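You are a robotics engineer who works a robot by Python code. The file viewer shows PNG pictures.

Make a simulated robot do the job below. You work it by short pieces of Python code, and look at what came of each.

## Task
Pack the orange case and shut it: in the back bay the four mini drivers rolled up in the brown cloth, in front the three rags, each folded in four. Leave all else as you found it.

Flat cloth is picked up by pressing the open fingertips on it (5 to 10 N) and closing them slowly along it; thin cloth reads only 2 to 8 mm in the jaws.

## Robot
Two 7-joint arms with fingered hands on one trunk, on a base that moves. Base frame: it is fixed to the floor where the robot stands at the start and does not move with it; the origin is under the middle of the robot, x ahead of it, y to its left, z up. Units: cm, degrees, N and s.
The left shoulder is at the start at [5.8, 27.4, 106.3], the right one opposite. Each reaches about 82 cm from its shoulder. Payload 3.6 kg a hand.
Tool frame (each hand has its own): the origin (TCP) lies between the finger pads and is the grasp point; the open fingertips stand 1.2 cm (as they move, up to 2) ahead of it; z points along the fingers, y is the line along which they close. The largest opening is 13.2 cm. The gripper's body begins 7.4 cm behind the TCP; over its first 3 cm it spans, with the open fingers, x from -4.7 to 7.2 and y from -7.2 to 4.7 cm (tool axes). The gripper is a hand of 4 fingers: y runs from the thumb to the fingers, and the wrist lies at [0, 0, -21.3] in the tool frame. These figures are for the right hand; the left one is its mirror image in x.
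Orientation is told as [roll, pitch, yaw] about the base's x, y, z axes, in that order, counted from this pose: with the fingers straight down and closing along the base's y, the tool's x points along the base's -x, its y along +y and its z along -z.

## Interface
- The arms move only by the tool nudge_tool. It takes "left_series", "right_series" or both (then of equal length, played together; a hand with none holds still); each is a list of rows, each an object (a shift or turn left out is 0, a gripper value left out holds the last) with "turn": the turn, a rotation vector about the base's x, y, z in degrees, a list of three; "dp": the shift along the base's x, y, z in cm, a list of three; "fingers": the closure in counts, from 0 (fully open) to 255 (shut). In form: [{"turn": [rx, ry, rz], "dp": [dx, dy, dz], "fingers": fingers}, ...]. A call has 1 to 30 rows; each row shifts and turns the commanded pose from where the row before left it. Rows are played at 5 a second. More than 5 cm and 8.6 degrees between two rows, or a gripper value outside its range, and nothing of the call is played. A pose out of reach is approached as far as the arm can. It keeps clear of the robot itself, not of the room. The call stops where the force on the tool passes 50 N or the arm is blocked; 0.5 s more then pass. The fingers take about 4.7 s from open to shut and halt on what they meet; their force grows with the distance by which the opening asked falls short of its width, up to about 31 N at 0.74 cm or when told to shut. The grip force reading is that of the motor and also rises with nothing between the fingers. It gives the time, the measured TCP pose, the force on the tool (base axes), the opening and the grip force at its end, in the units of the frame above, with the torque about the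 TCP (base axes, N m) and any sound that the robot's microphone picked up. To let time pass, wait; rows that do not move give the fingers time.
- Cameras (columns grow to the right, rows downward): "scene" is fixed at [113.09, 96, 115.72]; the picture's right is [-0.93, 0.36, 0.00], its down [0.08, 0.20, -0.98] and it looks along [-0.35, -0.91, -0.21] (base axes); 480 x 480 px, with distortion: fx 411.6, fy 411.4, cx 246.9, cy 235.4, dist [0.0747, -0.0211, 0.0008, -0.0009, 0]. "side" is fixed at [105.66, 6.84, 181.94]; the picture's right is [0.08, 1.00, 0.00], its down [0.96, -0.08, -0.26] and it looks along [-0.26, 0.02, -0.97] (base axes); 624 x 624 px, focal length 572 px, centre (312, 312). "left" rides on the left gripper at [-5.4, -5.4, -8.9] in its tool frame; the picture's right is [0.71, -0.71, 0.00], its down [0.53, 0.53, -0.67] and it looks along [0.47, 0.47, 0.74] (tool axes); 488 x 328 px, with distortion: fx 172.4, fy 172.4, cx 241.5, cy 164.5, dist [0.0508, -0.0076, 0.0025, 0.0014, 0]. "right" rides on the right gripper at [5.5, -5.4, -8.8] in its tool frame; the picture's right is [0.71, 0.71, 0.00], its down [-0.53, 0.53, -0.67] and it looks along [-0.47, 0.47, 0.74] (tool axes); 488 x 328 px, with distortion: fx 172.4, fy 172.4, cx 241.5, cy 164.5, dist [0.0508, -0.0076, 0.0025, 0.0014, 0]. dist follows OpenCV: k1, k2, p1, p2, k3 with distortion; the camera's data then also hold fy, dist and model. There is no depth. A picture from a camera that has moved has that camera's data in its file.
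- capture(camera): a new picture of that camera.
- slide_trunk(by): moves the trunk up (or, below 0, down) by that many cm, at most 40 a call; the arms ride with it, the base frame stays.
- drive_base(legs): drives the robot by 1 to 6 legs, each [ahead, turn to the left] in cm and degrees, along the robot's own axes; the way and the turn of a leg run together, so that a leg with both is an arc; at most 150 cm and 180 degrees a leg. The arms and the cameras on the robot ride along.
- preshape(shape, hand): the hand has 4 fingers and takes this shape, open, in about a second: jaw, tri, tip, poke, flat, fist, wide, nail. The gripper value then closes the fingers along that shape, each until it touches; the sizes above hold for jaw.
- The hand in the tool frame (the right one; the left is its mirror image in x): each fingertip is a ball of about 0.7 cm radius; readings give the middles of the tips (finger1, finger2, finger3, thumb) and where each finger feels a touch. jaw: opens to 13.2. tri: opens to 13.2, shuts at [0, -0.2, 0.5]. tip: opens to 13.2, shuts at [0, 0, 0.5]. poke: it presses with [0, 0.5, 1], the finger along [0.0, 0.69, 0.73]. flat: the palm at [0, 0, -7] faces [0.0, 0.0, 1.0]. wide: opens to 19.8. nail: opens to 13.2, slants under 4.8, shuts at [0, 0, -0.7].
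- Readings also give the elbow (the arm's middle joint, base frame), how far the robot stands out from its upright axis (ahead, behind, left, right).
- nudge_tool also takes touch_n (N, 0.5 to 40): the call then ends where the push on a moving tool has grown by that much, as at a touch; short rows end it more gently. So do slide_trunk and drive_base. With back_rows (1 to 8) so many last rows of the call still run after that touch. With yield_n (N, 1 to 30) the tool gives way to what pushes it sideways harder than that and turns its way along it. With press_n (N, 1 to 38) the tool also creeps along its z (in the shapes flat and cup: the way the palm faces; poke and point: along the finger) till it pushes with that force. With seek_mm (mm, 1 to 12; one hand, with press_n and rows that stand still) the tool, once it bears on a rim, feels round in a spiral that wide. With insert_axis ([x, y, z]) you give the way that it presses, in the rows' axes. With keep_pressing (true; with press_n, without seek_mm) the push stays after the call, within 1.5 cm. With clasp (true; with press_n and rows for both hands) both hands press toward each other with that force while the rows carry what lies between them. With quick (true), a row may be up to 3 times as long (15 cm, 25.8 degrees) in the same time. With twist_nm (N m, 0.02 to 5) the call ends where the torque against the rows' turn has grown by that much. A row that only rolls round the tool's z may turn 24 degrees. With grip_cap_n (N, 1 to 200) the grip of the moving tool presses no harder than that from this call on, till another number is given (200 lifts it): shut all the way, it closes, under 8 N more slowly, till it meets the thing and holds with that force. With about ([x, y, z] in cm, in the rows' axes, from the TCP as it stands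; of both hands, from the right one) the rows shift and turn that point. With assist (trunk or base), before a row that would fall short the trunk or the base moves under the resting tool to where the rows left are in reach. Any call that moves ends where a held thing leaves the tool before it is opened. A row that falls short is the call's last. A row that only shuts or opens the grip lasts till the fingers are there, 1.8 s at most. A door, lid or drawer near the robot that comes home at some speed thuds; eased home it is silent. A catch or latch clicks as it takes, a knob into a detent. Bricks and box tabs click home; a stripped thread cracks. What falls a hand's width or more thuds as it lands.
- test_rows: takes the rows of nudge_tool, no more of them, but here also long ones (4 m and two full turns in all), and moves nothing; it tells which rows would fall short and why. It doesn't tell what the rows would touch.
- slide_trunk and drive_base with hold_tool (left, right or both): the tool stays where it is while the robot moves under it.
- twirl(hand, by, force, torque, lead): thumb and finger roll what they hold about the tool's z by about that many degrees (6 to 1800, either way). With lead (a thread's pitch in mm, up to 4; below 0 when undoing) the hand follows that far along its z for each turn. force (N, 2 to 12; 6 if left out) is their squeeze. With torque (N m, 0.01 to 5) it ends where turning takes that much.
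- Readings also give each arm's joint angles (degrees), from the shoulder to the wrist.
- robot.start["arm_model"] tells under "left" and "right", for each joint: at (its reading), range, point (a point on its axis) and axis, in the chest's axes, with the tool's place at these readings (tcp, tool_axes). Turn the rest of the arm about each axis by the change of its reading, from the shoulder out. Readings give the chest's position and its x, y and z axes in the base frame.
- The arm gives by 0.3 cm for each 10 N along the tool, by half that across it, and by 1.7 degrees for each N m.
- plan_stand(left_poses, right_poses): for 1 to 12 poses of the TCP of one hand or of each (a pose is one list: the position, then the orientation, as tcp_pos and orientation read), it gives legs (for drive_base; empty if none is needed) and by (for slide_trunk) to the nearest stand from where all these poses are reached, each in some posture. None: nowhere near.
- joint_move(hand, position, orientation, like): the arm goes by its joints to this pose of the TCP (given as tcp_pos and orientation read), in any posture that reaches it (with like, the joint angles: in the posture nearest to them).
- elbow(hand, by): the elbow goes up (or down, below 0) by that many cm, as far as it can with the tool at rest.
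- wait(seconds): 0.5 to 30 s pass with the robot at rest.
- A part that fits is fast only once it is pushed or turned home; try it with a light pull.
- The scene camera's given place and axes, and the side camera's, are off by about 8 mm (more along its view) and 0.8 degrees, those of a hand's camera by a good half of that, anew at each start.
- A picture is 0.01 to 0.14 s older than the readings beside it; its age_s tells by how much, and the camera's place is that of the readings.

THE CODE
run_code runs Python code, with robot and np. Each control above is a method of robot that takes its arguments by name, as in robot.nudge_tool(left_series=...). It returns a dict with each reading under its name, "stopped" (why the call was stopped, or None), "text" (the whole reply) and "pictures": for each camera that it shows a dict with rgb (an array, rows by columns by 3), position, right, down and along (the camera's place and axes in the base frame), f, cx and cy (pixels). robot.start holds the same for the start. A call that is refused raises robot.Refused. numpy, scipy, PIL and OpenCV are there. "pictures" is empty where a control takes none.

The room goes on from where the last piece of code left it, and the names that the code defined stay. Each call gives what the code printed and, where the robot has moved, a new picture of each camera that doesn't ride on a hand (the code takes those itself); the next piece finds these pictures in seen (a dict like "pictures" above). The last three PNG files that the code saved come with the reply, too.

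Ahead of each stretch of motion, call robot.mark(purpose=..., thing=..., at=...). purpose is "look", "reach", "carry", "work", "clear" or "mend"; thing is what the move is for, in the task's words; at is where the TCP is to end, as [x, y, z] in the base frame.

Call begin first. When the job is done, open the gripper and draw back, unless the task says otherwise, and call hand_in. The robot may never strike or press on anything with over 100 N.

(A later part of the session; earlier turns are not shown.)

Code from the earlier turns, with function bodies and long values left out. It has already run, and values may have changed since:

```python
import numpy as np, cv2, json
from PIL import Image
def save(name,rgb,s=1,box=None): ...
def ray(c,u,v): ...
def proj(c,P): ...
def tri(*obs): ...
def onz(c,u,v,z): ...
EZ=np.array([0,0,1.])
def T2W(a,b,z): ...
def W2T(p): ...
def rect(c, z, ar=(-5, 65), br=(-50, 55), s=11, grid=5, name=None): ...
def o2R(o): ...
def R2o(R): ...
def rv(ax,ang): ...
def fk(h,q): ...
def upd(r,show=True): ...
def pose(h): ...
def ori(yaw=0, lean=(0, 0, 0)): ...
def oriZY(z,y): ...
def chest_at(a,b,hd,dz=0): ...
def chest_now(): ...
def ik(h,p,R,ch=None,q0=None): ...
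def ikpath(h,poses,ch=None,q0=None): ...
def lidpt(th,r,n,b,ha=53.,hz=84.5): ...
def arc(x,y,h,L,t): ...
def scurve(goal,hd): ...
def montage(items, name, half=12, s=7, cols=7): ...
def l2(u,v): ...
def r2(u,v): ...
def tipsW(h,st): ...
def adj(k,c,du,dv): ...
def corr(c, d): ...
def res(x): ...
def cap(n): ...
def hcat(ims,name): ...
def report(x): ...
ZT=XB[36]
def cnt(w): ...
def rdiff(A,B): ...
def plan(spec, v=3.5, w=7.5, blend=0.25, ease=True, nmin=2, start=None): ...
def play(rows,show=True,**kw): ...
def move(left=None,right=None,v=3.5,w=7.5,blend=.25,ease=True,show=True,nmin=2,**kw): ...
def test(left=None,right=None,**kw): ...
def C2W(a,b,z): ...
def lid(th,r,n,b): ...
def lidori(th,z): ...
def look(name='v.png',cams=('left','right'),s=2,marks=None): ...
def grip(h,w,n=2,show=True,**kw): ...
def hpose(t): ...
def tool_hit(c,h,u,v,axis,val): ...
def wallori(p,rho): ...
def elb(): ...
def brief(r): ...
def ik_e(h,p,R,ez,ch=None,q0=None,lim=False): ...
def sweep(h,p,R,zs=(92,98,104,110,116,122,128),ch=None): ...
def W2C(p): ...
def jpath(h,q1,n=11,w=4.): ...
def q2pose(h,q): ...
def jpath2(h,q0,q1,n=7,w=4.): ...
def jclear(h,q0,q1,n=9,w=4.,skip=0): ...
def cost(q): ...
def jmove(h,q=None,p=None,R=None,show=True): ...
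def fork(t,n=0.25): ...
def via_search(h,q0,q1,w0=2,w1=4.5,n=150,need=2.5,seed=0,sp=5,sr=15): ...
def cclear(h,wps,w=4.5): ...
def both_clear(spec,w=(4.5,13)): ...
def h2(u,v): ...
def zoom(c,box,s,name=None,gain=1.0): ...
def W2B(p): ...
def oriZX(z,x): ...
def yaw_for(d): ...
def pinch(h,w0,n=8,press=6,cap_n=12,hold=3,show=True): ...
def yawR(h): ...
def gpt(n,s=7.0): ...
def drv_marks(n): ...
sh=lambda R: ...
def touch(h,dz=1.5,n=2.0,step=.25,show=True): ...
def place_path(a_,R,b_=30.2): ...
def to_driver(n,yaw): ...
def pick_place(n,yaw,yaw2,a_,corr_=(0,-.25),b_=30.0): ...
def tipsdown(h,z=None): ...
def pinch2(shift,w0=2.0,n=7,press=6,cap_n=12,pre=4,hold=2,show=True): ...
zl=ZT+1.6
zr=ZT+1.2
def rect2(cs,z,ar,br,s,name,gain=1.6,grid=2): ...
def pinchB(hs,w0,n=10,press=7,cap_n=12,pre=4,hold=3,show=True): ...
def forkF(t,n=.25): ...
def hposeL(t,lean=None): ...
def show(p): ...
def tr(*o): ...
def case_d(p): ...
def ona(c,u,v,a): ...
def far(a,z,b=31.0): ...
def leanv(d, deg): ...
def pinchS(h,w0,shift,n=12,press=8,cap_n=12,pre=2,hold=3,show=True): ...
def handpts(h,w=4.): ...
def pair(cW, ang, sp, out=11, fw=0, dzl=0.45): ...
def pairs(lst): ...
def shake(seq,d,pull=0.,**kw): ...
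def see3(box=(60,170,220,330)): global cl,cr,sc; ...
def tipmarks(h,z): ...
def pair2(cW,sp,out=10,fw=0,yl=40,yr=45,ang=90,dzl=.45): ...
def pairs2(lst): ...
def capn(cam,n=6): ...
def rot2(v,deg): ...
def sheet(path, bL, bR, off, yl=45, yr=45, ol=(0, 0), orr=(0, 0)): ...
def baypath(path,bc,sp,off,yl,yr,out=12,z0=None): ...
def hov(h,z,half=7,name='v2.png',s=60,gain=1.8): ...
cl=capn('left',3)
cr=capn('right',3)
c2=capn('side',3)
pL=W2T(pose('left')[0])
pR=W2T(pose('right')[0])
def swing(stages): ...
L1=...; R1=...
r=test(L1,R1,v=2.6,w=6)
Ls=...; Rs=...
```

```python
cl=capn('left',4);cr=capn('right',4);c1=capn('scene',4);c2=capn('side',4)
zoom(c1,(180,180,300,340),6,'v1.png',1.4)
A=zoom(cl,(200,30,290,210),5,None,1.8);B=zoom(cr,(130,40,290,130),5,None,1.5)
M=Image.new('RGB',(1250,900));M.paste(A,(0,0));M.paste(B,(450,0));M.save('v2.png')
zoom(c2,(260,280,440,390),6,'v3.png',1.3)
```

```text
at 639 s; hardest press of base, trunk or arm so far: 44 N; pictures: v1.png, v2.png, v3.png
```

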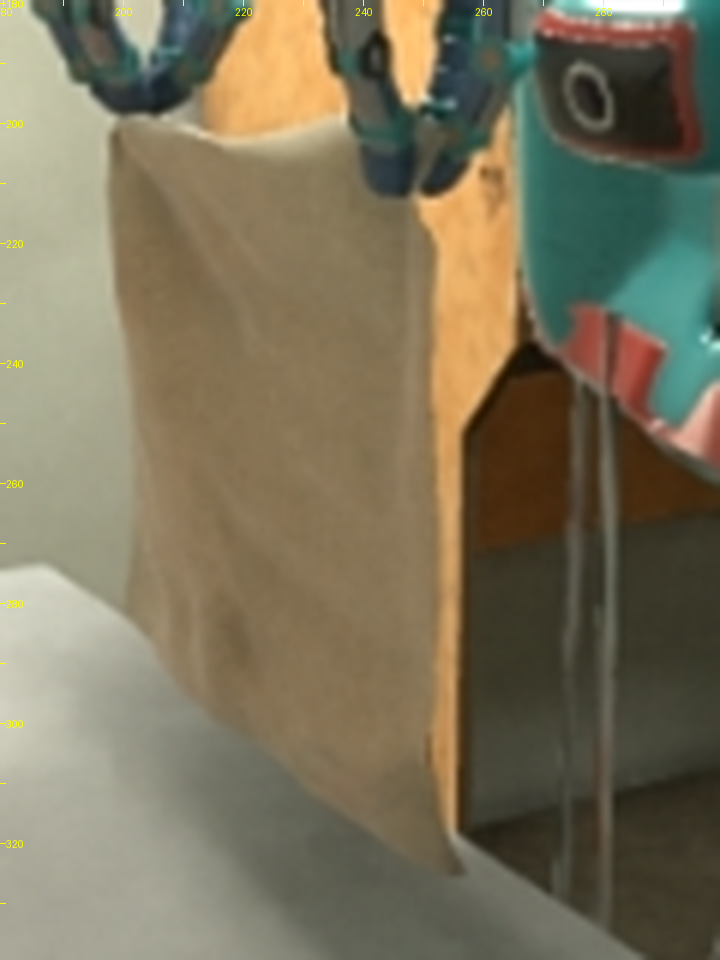

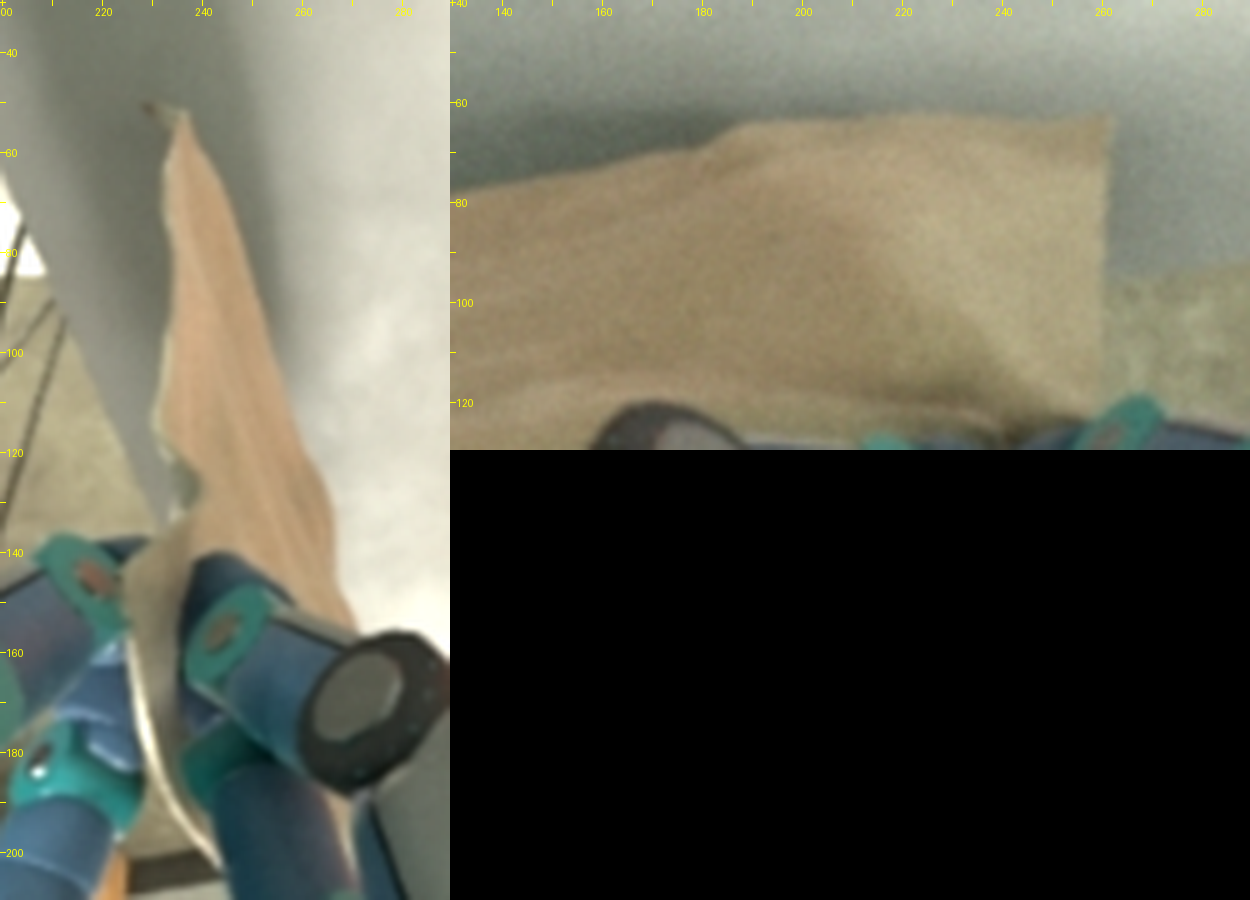

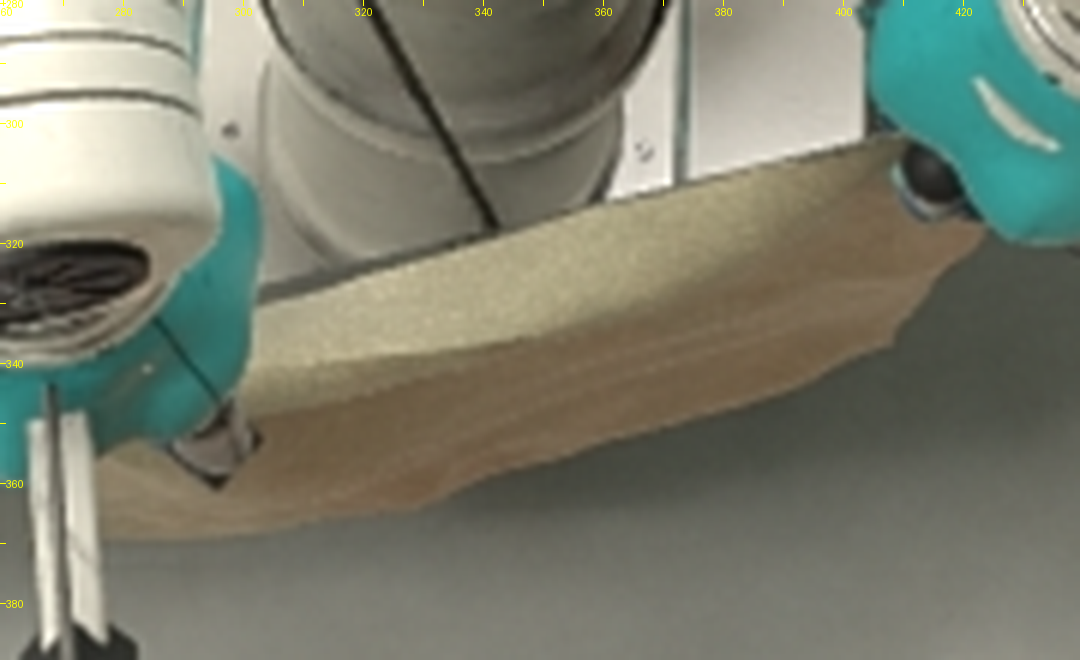

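```python
for o in [((c1,256.5,325),(cl,228.5,50.5)),((c1,200,281.5),(cr,261.5,62.5))]:
    r=tri(*o);print(W2T(r[0]).round(2),r[1])
for h in('left','right'):print(h,W2T(pose(h)[0]).round(2),proj(c1,pose(h)[0]-EZ*1.2))
```

```text
[ 6.92  9.36 82.07] [0.05, 0.05]
[  8.15 -15.36  84.29] [0.0, 0.0]
left [  8.     8.12 106.51] [[248.13718483 208.27378907]]
right [  7.94 -12.48 106.11] [[203.61242639 199.32650859]]
at 639 s; hardest press of base, trunk or arm so far: 44 N; pictures: none, as the robot has not moved
```

```python
offB=-1.05
Ls,Rs=sheet([(4.2,25.0,90,15),(3.3,22.1,90,15),(9.6,18.9,75,8),(19.6,12,65,0),(18,8.9,95,0)],8.1,-12.4,offB,118,126)
r=test(Ls,Rs,v=2.0,w=6);both_clear({'left':Ls,'right':Rs},(0.5,1))
if 'every row is in reach' in r['text']:
    robot.mark(purpose='work',thing='beige rag, first fold',at=Ls[-1][0].round(1).tolist())
    move(Ls,Rs,v=2.0,w=6)
    cl=capn('left',3);cr=capn('right',3);c2=capn('side',3);c1=capn('scene',3)
    rect2([c2],ZT+.2,(-2,26),(-22,18),24,'v1.png',1.3)
    rect2([cl],ZT+.6,(-2,22),(-22,18),22,'v2.png',1.7)
    rect2([cr],ZT+.2,(-2,22),(-22,18),22,'v3.png',1.4)
```

```text
18 rows: every row is in reach
left fingertips at the last pose, as now bent (base frame): [[94.9, 25.9, 88.6], [94.6, 24.7, 88.4], [95.8, 24.8, 88.3], [95.8, 25.6, 88.6]]
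right fingertips at the last pose, as now bent (base frame): [[99.4, 4.5, 86.5], [98.4, 4.7, 86.6], [98.4, 5.5, 86.6], [99.4, 5.7, 86.5]]
min hands, caseL, caseR, tableL, tableR [ 9.6  7.8  6.5 10.3  7.9]
t=643.1 stopped=None
 l: T[17.9, 8.09, 89.42] o[0.2, 0.1, 127.0] F[0.6, 0.5, 1.0] open 0.0 g 12.1 q[86, 47, -86, 125, -96, 76, 140]
 r: T[18.14, -12.34, 86.84] o[0.0, -0.1, 135.3] F[0.1, 0.4, 0.0] open 1.13 g 11.9 q[76, 33, -76, 104, 79, -85, -147]
elbows [ 25.5  35.2 118. ] [  5.4 -38.2 111.2]
at 643 s; hardest press of base, trunk or arm so far: 44 N; pictures: scene, side, v1.png, v2.png, v3.png
```

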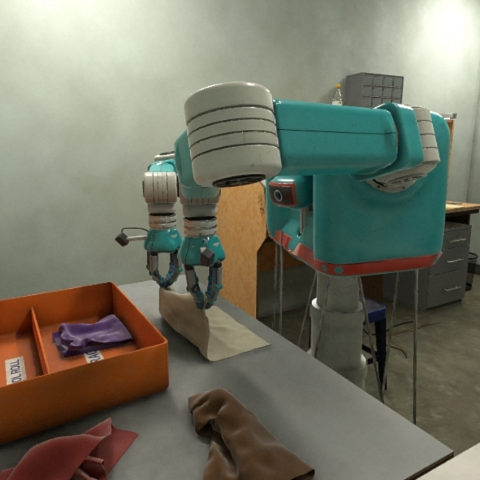

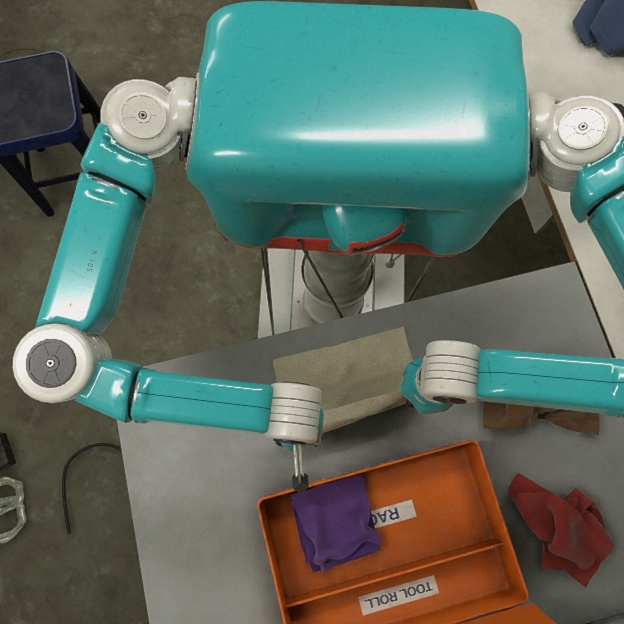

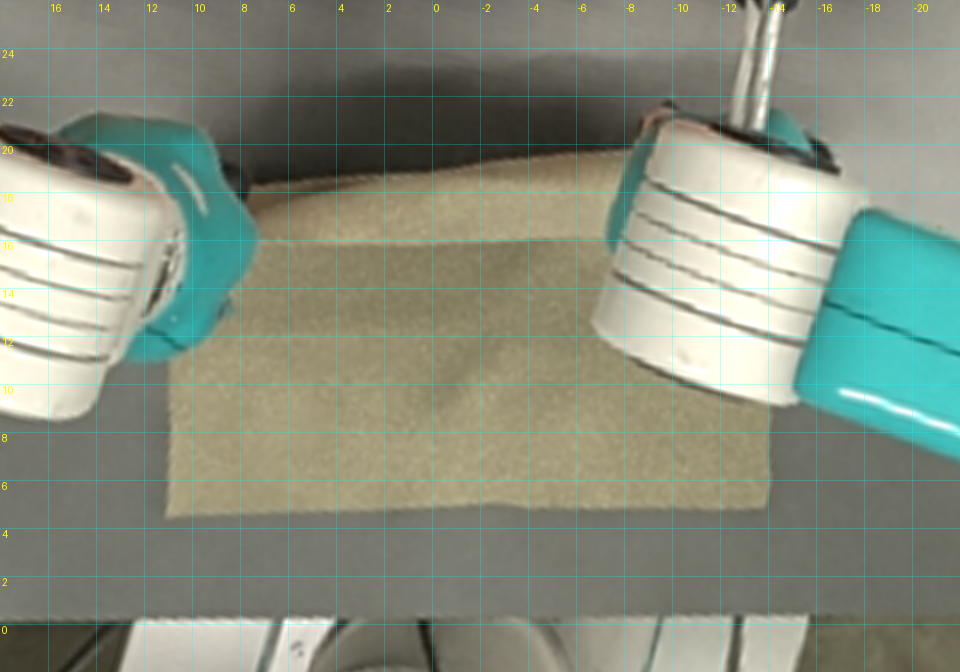

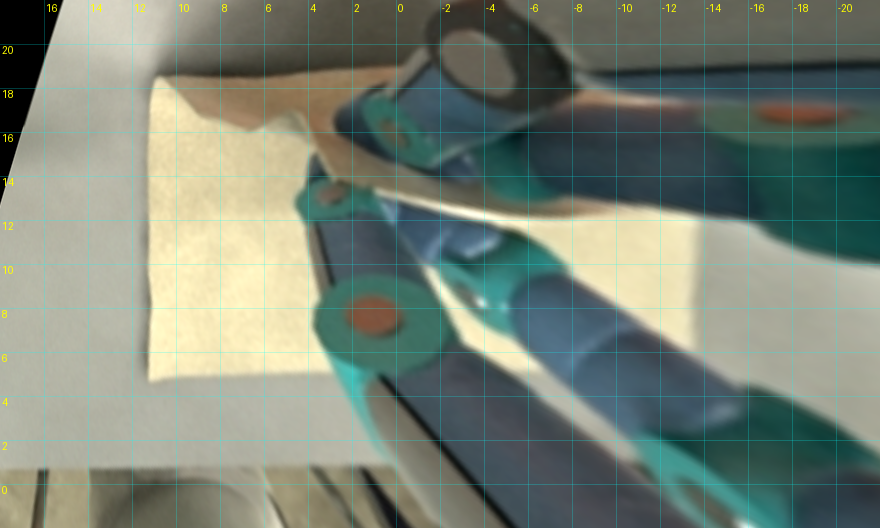

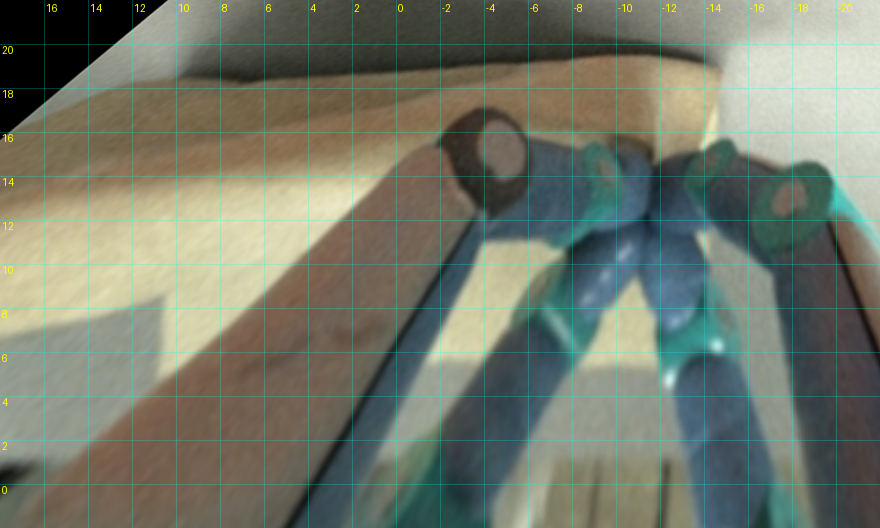

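```python
Ls,Rs=sheet([(13.6,7.3,115,0),(9.6,4.3,150,2),(7.6,2.1,170,3),(7.0,0.9,180,3)],8.7,-11.8,offB,112,126)
r=test(Ls,Rs,v=1.8,w=6);both_clear({'left':Ls,'right':Rs},(0.5,1));ikpath('left',Ls)
if 'every row is in reach' in r['text']:
    robot.mark(purpose='work',thing='beige rag, first fold',at=Ls[-1][0].round(1).tolist())
    move(Ls,Rs,v=1.8,w=6)
    cl=hov('left',ZT+.8,8,'v2.png',50);cr=hov('right',ZT+.4,8,'v3.png',50,1.5);c2=capn('side',3);c1=capn('scene',3)
    rect2([c2],ZT+.2,(-2,26),(-22,18),24,'v1.png',1.3)
```

```text
11 rows: every row is in reach
left fingertips at the last pose, as now bent (base frame): [[83.1, 24.7, 79.6], [82.6, 23.5, 79.4], [83.8, 23.5, 79.3], [83.9, 24.2, 79.5]]
right fingertips at the last pose, as now bent (base frame): [[89.3, 3.5, 79.6], [88.3, 3.6, 79.8], [88.3, 4.5, 79.8], [89.3, 4.6, 79.6]]
min hands, caseL, caseR, tableL, tableR [9.6 8.1 6.9 1.3 0.8]
l [13.2  8.7 87.7] err 0.0 0.0 [  84   44  -89  132 -101   76  144] elbow [ 26.  34. 116.]
l [ 8.7  8.7 84.3] err 0.0 0.0 [  79   38  -92  134 -108   76  152] elbow [ 26.  32. 113.]
l [ 6.6  8.7 81.7] err 0.0 0.0 [  76   34  -95  134 -113   76  155] elbow [ 25.  31. 110.]
l [ 6.   8.7 80.4] err 0.0 0.0 [  74   33  -97  133 -116   76  156] elbow [ 25.  30. 109.]
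t=645.6 stopped=None
 l: T[5.92, 8.65, 80.36] o[2.3, -1.3, 121.3] F[1.0, 0.2, 1.1] open 0.0 g 12.2 q[76, 32, -97, 133, -116, 76, 158]
 r: T[7.97, -11.92, 80.03] o[2.3, -1.5, 134.8] F[0.1, 0.5, 0.0] open 1.13 g 11.9 q[67, 34, -84, 120, 69, -83, -133]
elbows [ 25.   29.7 109.5] [  2.9 -39.8 106.3]
at 646 s; hardest press of base, trunk or arm so far: 44 N; pictures: scene, side, v2.png, v3.png, v1.png
```

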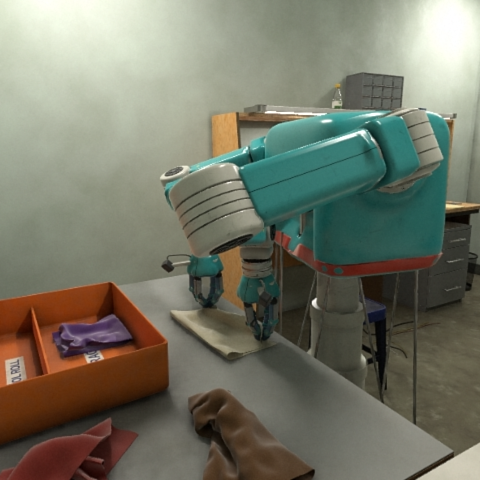

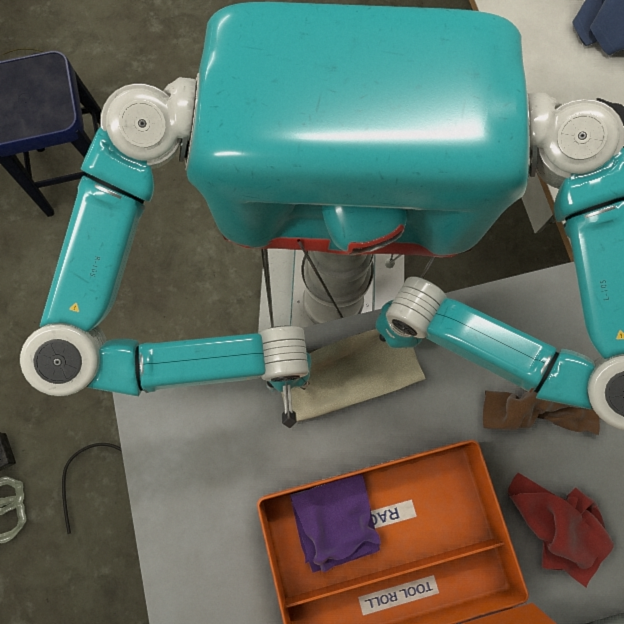

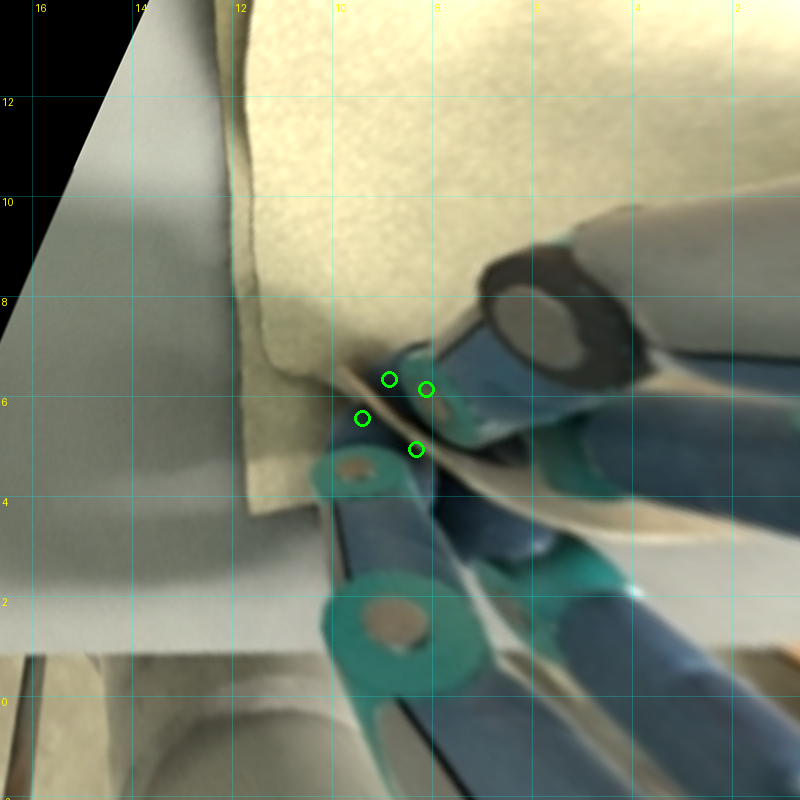

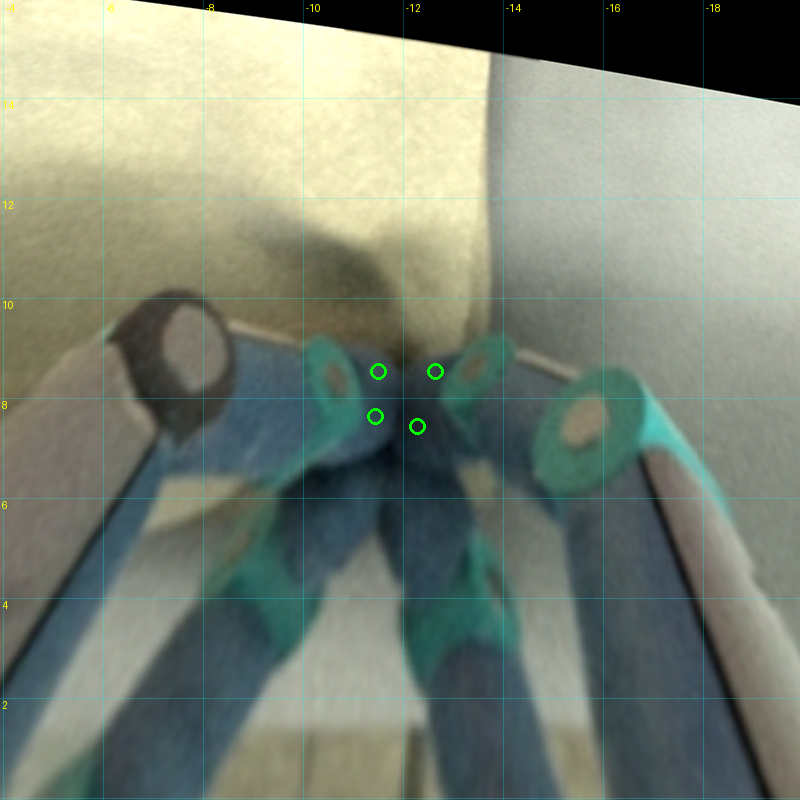

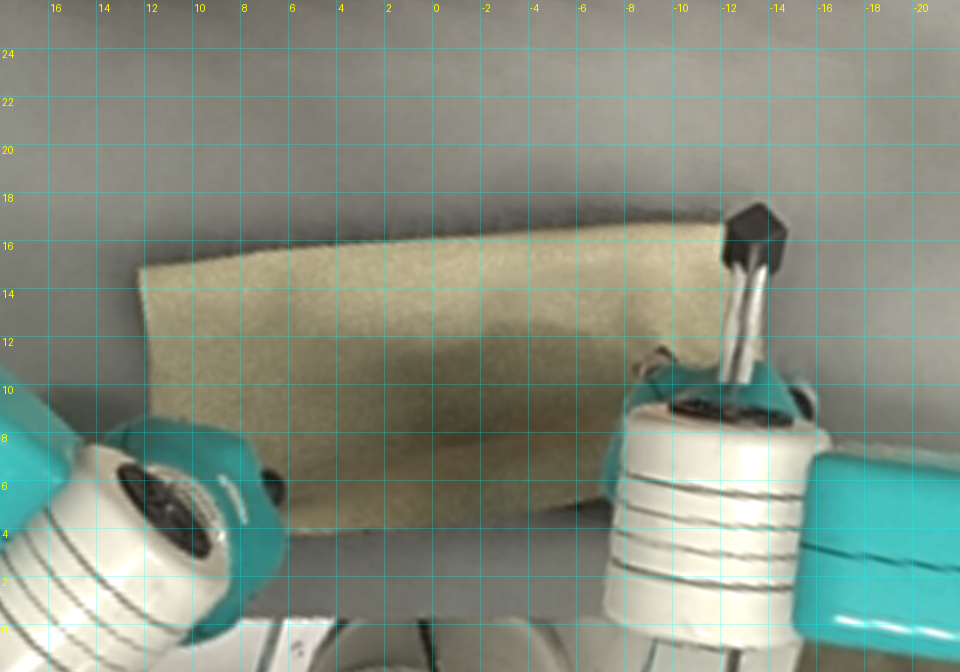

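```python
robot.mark(purpose='clear',thing='beige rag, first fold',at=T2W(6,6,zl+7).round(1).tolist())
grip(['left','right'],3.6,2,show=False)
RLc=pose('left')[1];RRc=pose('right')[1]
Ls=[(T2W(5.2,8.8,zl+.45),RLc),(T2W(2.2,9.4,zl+.45),RLc),(T2W(1.8,9.4,zl+2.5),RLc),(T2W(5,7,zl+7),ori(95,leanv((1,0),3)))]
Rs=[(T2W(7.2,-12.1,zr+.45),RRc),(T2W(4.0,-13.3,zr+.45),RRc),(T2W(3.2,-13.8,zr+2.5),RRc),(T2W(3.5,-17,zr+7),ori(108,leanv((1,0),3)))]
r=test(Ls,Rs,v=1.6,w=7)
if 'every row is in reach' in r['text']:
    move(Ls,Rs,v=1.6,w=7)
    cl=capn('left',3);cr=capn('right',3);c2=capn('side',3);c1=capn('scene',3)
    rect2([c2],ZT+.4,(-2,22),(-22,18),24,'v1.png',1.3)
    rect2([cl],ZT+.8,(-2,22),(-22,18),22,'v2.png',1.5)
    rect2([cr],ZT+.4,(-2,22),(-22,18),22,'v3.png',1.4)
```

```text
10 rows: every row is in reach
left fingertips at the last pose, as now bent (base frame): [[82.2, 24.6, 85.9], [80.4, 21.6, 86.0], [83.4, 19.8, 85.8], [85.2, 22.8, 85.7]]
right fingertips at the last pose, as now bent (base frame): [[86.3, -3.9, 85.5], [82.9, -2.9, 85.6], [84.0, 0.5, 85.5], [87.3, -0.6, 85.3]]
t=650.1 stopped=None
 l: T[4.95, 7.02, 86.31] o[3.3, -0.4, 104.1] F[0.9, 0.5, 1.0] open 3.89 g 0.1 q[83, 31, -90, 136, -104, 77, 144]
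 r: T[3.54, -16.89, 86.05] o[2.9, -1.2, 117.4] F[0.0, 0.3, 0.0] open 3.45 g 0.1 q[68, 48, -78, 136, 75, -87, -114]
elbows [ 25.6  27.5 113.8] [ -0.7 -45.3 109.9]
at 650 s; hardest press of base, trunk or arm so far: 44 N; pictures: scene, side, v1.png, v2.png, v3.png
```

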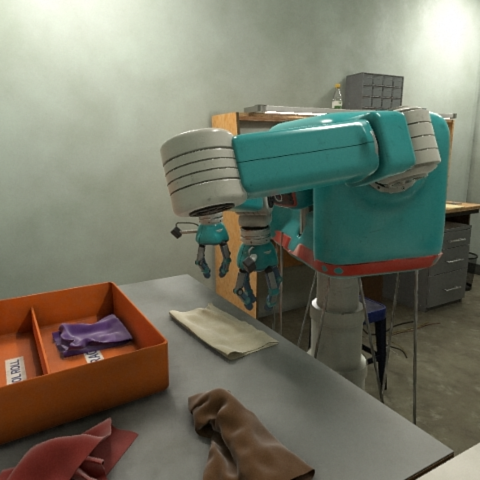

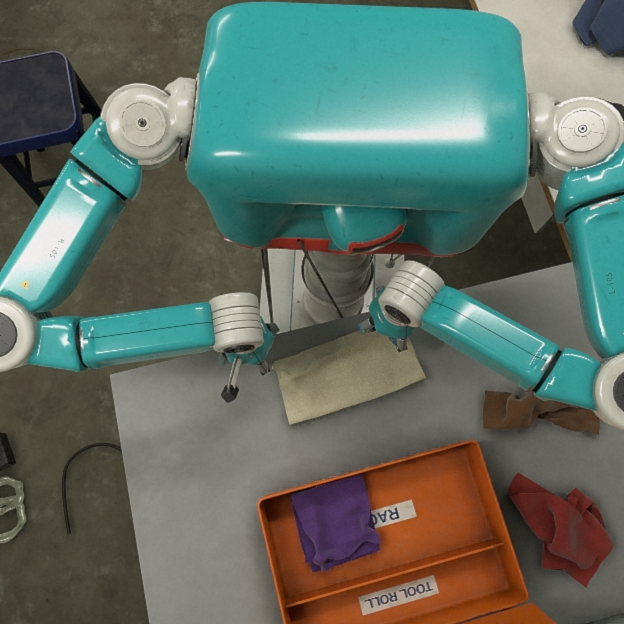

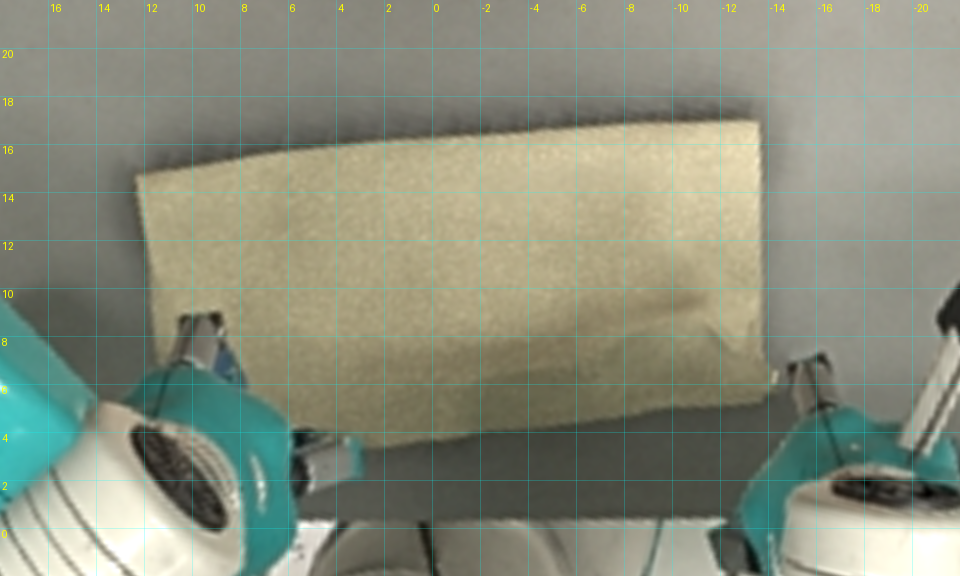

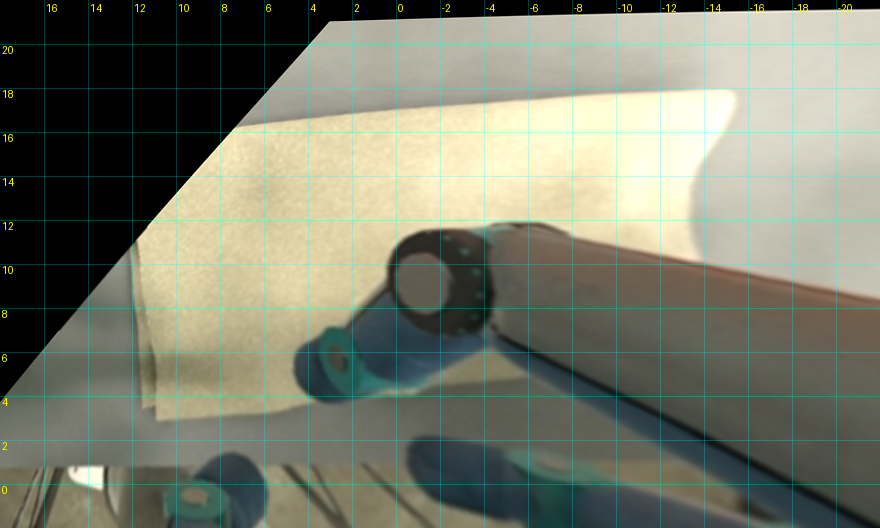

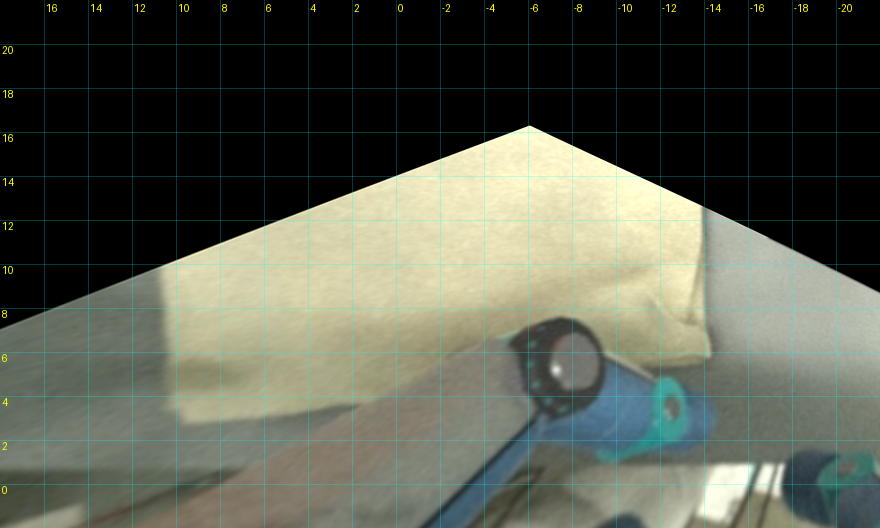

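```python
zoom(cr,(200,20,360,140),6,'v1.png',1.4)
Ls=[(T2W(12,-2,zl+7.5),ori(25,leanv((1,1),4))),(T2W(15.0,-10.5,zl+5),ori(-30,leanv((0,1),2))),(T2W(15.3,-11.9,zl+2.4),ori(-43),3.6)]
Rs=[(T2W(3.8,-21,zr+7),ori(38,leanv((0,-1),5))),(T2W(4.2,-23,zr+6.5),ori(-22,leanv((0,-1),10))),(T2W(4.4,-23,zr+6),ori(-36,leanv((0,-1),10)),4.6)]
r=test(Ls,Rs,v=3,w=8);both_clear({'left':Ls,'right':Rs},(3.6,4.6));ikpath('left',[x[:2] for x in Ls]);ikpath('right',[x[:2] for x in Rs])
```

```text
21 rows: every row is in reach
left fingertips at the last pose, as now bent (base frame): [[98.1, 3.8, 81.4], [97.5, 7.2, 81.4], [94.0, 6.6, 81.4], [94.7, 3.1, 81.4]]
right fingertips at the last pose, as now bent (base frame): [[84.7, -6.4, 84.8], [88.1, -5.3, 84.9], [89.2, -8.7, 84.3], [85.9, -9.6, 84.1]]
min hands, caseL, caseR, tableL, tableR [ 5.8  8.2 16.6  2.8  5.6]
l [12. -2. 87.] err 0.0 0.0 [ 88  27 -88 114 -96  72  56] elbow [ 25.  24. 116.]
l [ 15.  -10.5  84.5] err 0.0 0.0 [ 89  12 -90  90 -94  72  -8] elbow [ 22.  17. 114.]
l [ 15.3 -11.9  81.9] err 0.0 0.0 [ 88   7 -91  81 -94  71 -25] elbow [ 21.  15. 112.]
r [  3.8 -21.   86.1] err 0.0 0.0 [ 57  59 -69 139  72 -84 -55] elbow [ -7. -50. 109.]
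r [  4.2 -23.   85.6] err 0.0 0.0 [ 48  64 -61 136  75 -81  -5] elbow [-11. -51. 108.]
r [  4.4 -23.   85.1] err 0.0 0.0 [ 47  63 -60 136  74 -81   8] elbow [-11. -51. 107.]
at 650 s; hardest press of base, trunk or arm so far: 44 N; pictures: scene, side, v1.png
```

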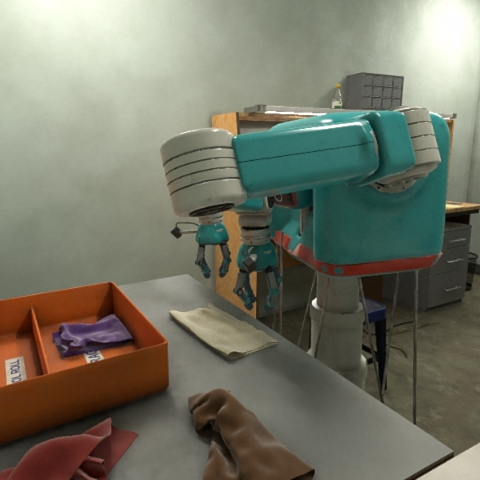

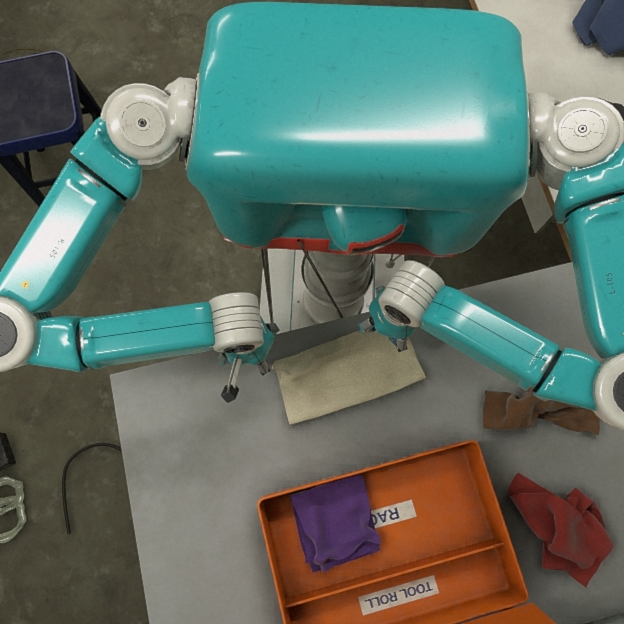

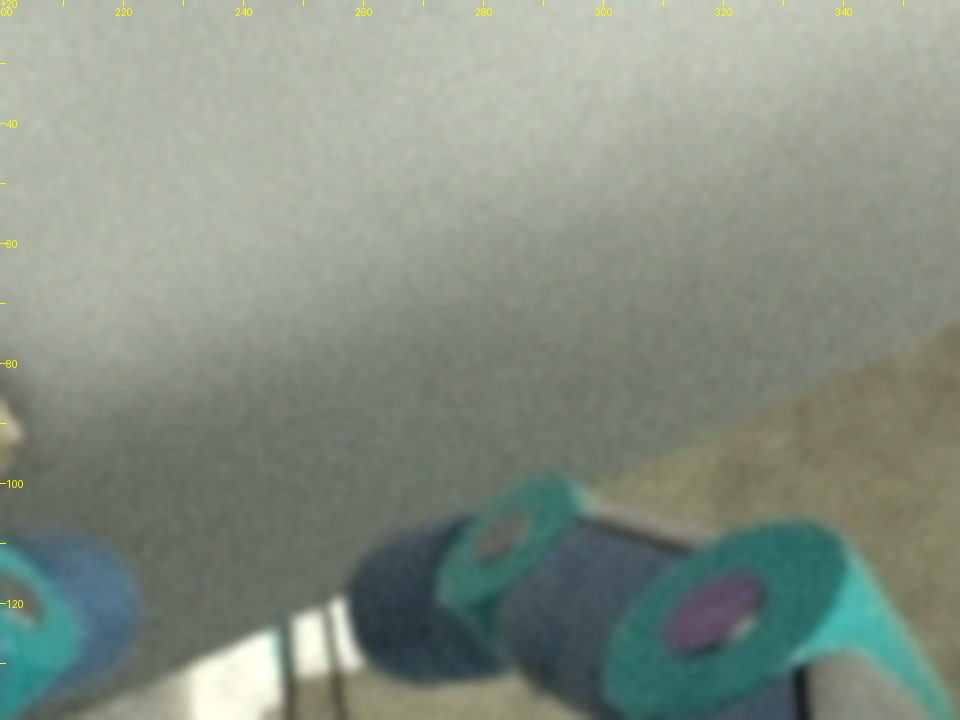

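```python
robot.mark(purpose='reach',thing='beige rag, far corner of the right end',at=T2W(15.3,-11.9,zl+.3).round(1).tolist())
move(Ls,Rs,v=3,w=8)
cl=hov('left',ZT+1.0,7,'v1.png',55,1.5)
cr=capn('right',3);rect2([cr],ZT+.3,(2,20),(-20,-4),50,'v2.png',1.5)
zoom(cl,(150,20,340,200),5,'v3.png',1.5)
```

```text
t=654.8 stopped=None
 l: T[15.38, -11.88, 81.84] o[0.1, 0.2, -34.0] F[0.9, 0.2, 1.0] open 3.89 g 0.1 q[90, 7, -93, 82, -92, 70, -24]
 r: T[4.43, -23.06, 85.06] o[8.2, 6.2, -26.8] F[0.0, 0.3, 0.2] open 4.42 g 0.1 q[49, 64, -61, 136, 75, -80, 9]
elbows [ 21.2  14.6 113.1] [-11.2 -51.2 107.7]
at 655 s; hardest press of base, trunk or arm so far: 44 N; pictures: scene, side, v1.png, v2.png, v3.png
```

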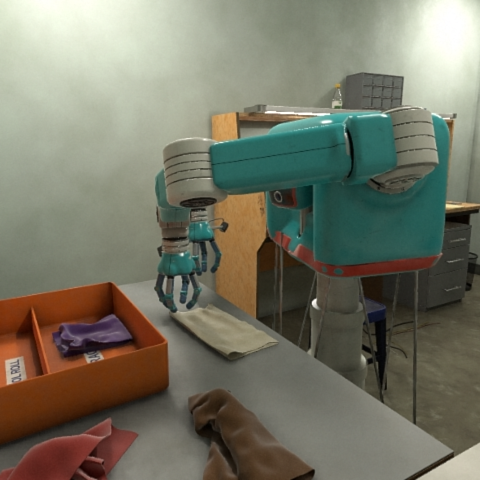

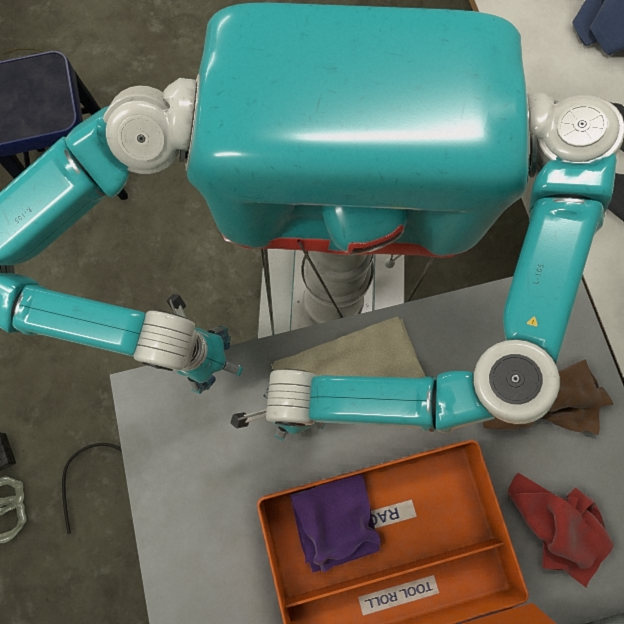

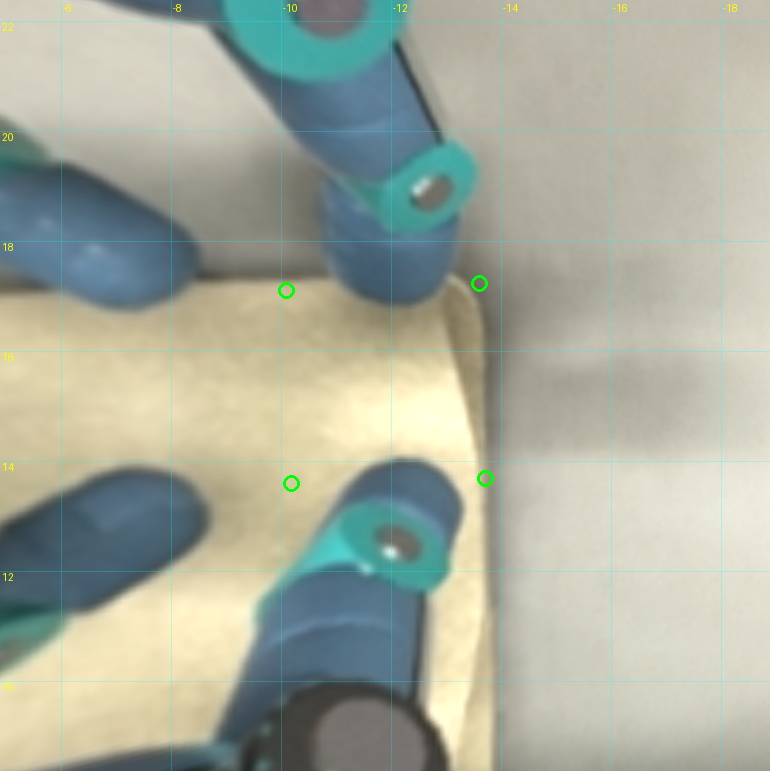

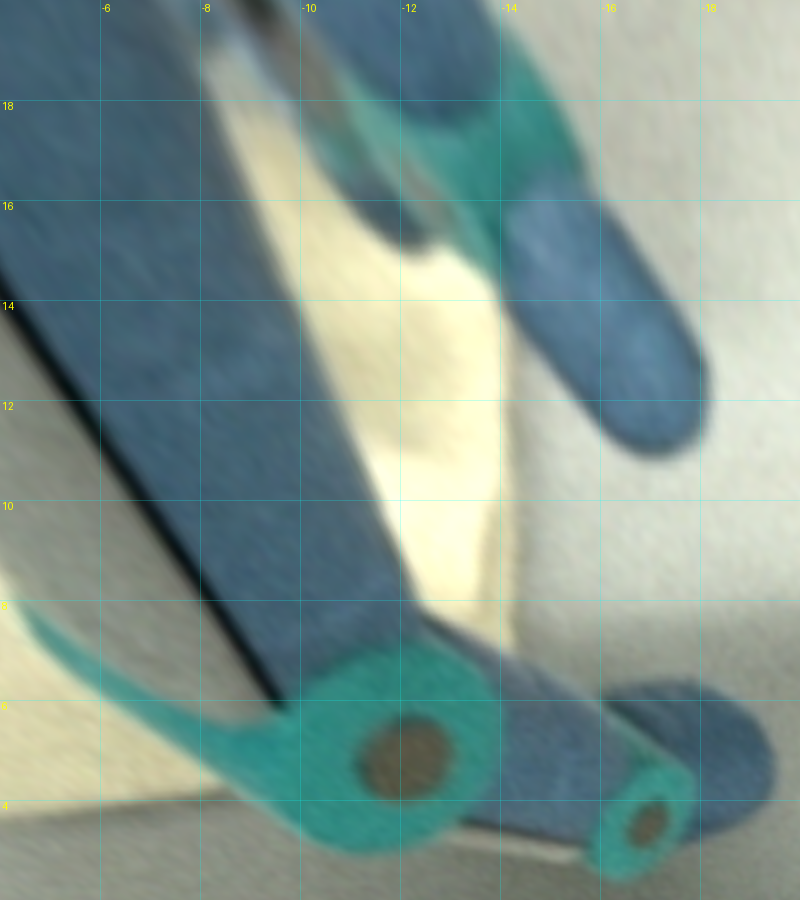

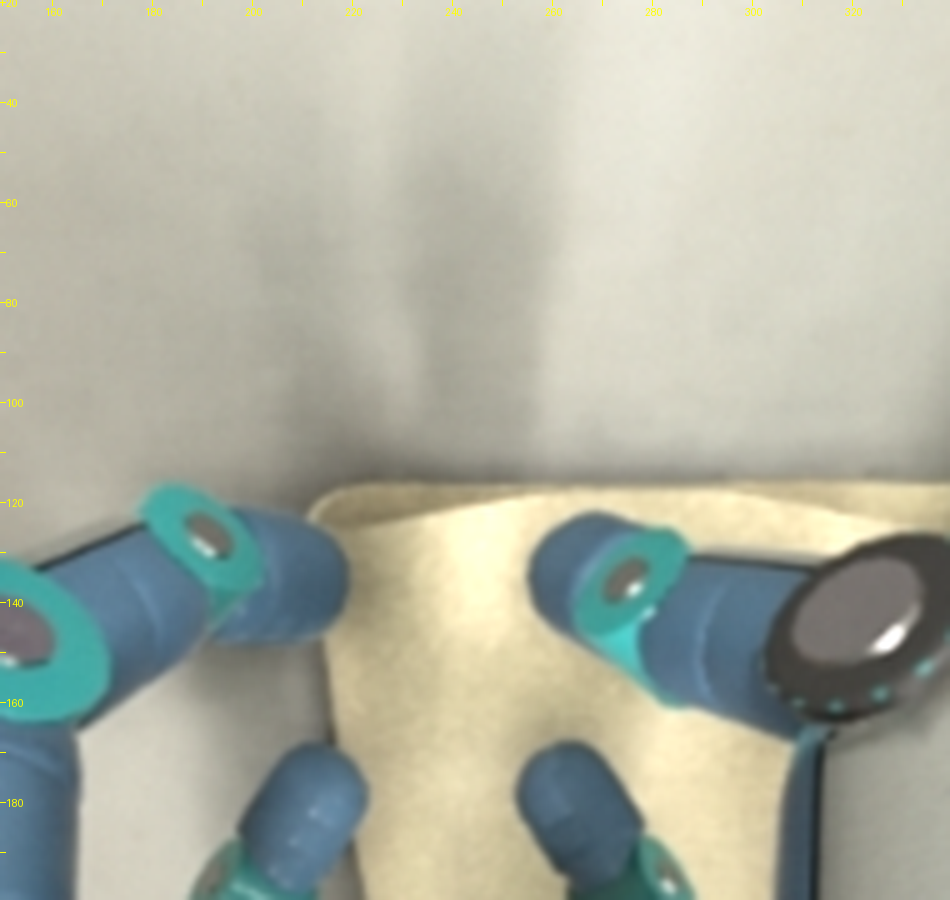

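```python
move(left=[(T2W(15.2,-11.6,zl+.9),ori(-43))],v=1.5,show=False)
touch('left',1.5,2.0)
robot.mark(purpose='reach',thing='beige rag, pinch far corner',at=T2W(14.8,-11.5,zl).round(1).tolist())
pinchS('left',3.7,(-0.4,0.1),n=11)
cl=hov('left',ZT+.7,7,'v1.png',55,1.5)
cr=capn('right',3);rect2([cr],ZT+.3,(2,20),(-20,-4),50,'v2.png',1.5)
c2=capn('side',3);rect2([c2],ZT+.4,(-2,22),(-22,18),24,'v3.png',1.3)
```

```text
t=657.4 stopped=stopped in row 5 (left hand): the force on the tool changed by as much as was asked; the commanded pose now lies on the row's line, as far along as the tool got
 l: T[15.11, -11.64, 79.6] o[-0.4, 0.0, -34.0] F[0.8, 0.4, 1.6] open 2.85 g 11.7 q[87, 6, -94, 81, -94, 68, -24]
 r: T[4.41, -23.07, 85.06] o[8.2, 6.2, -26.8] F[-0.1, 0.2, 0.1] open 4.42 g 0.1 q[49, 64, -61, 136, 75, -80, 8]
  stopped in row 5 (left hand): the force on the tool changed by as much as was asked; the commanded pose now lies on the row's line, as far along as the tool got
elbows [ 21.   14.8 111.7] [-11.2 -51.2 107.7]
t=662.3 stopped=None
 l: T[14.83, -11.6, 79.5] o[-0.4, -0.2, -34.0] F[2.2, 0.2, 7.5] open 1.59 g 12.9 q[87, 6, -94, 81, -95, 68, -24]
 r: T[4.4, -23.07, 85.06] o[8.2, 6.2, -26.8] F[-0.1, 0.3, 0.0] open 4.42 g 0.2 q[49, 64, -61, 136, 75, -80, 8]
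  left_mean force: [2.21, 0.22, 8.51]
  right_mean force: [-0.06, 0.31, 0.09]
elbows [ 21.   14.8 111.7] [-11.2 -51.2 107.7]
at 662 s; hardest press of base, trunk or arm so far: 44 N; pictures: scene, side, v1.png, v2.png, v3.png
```

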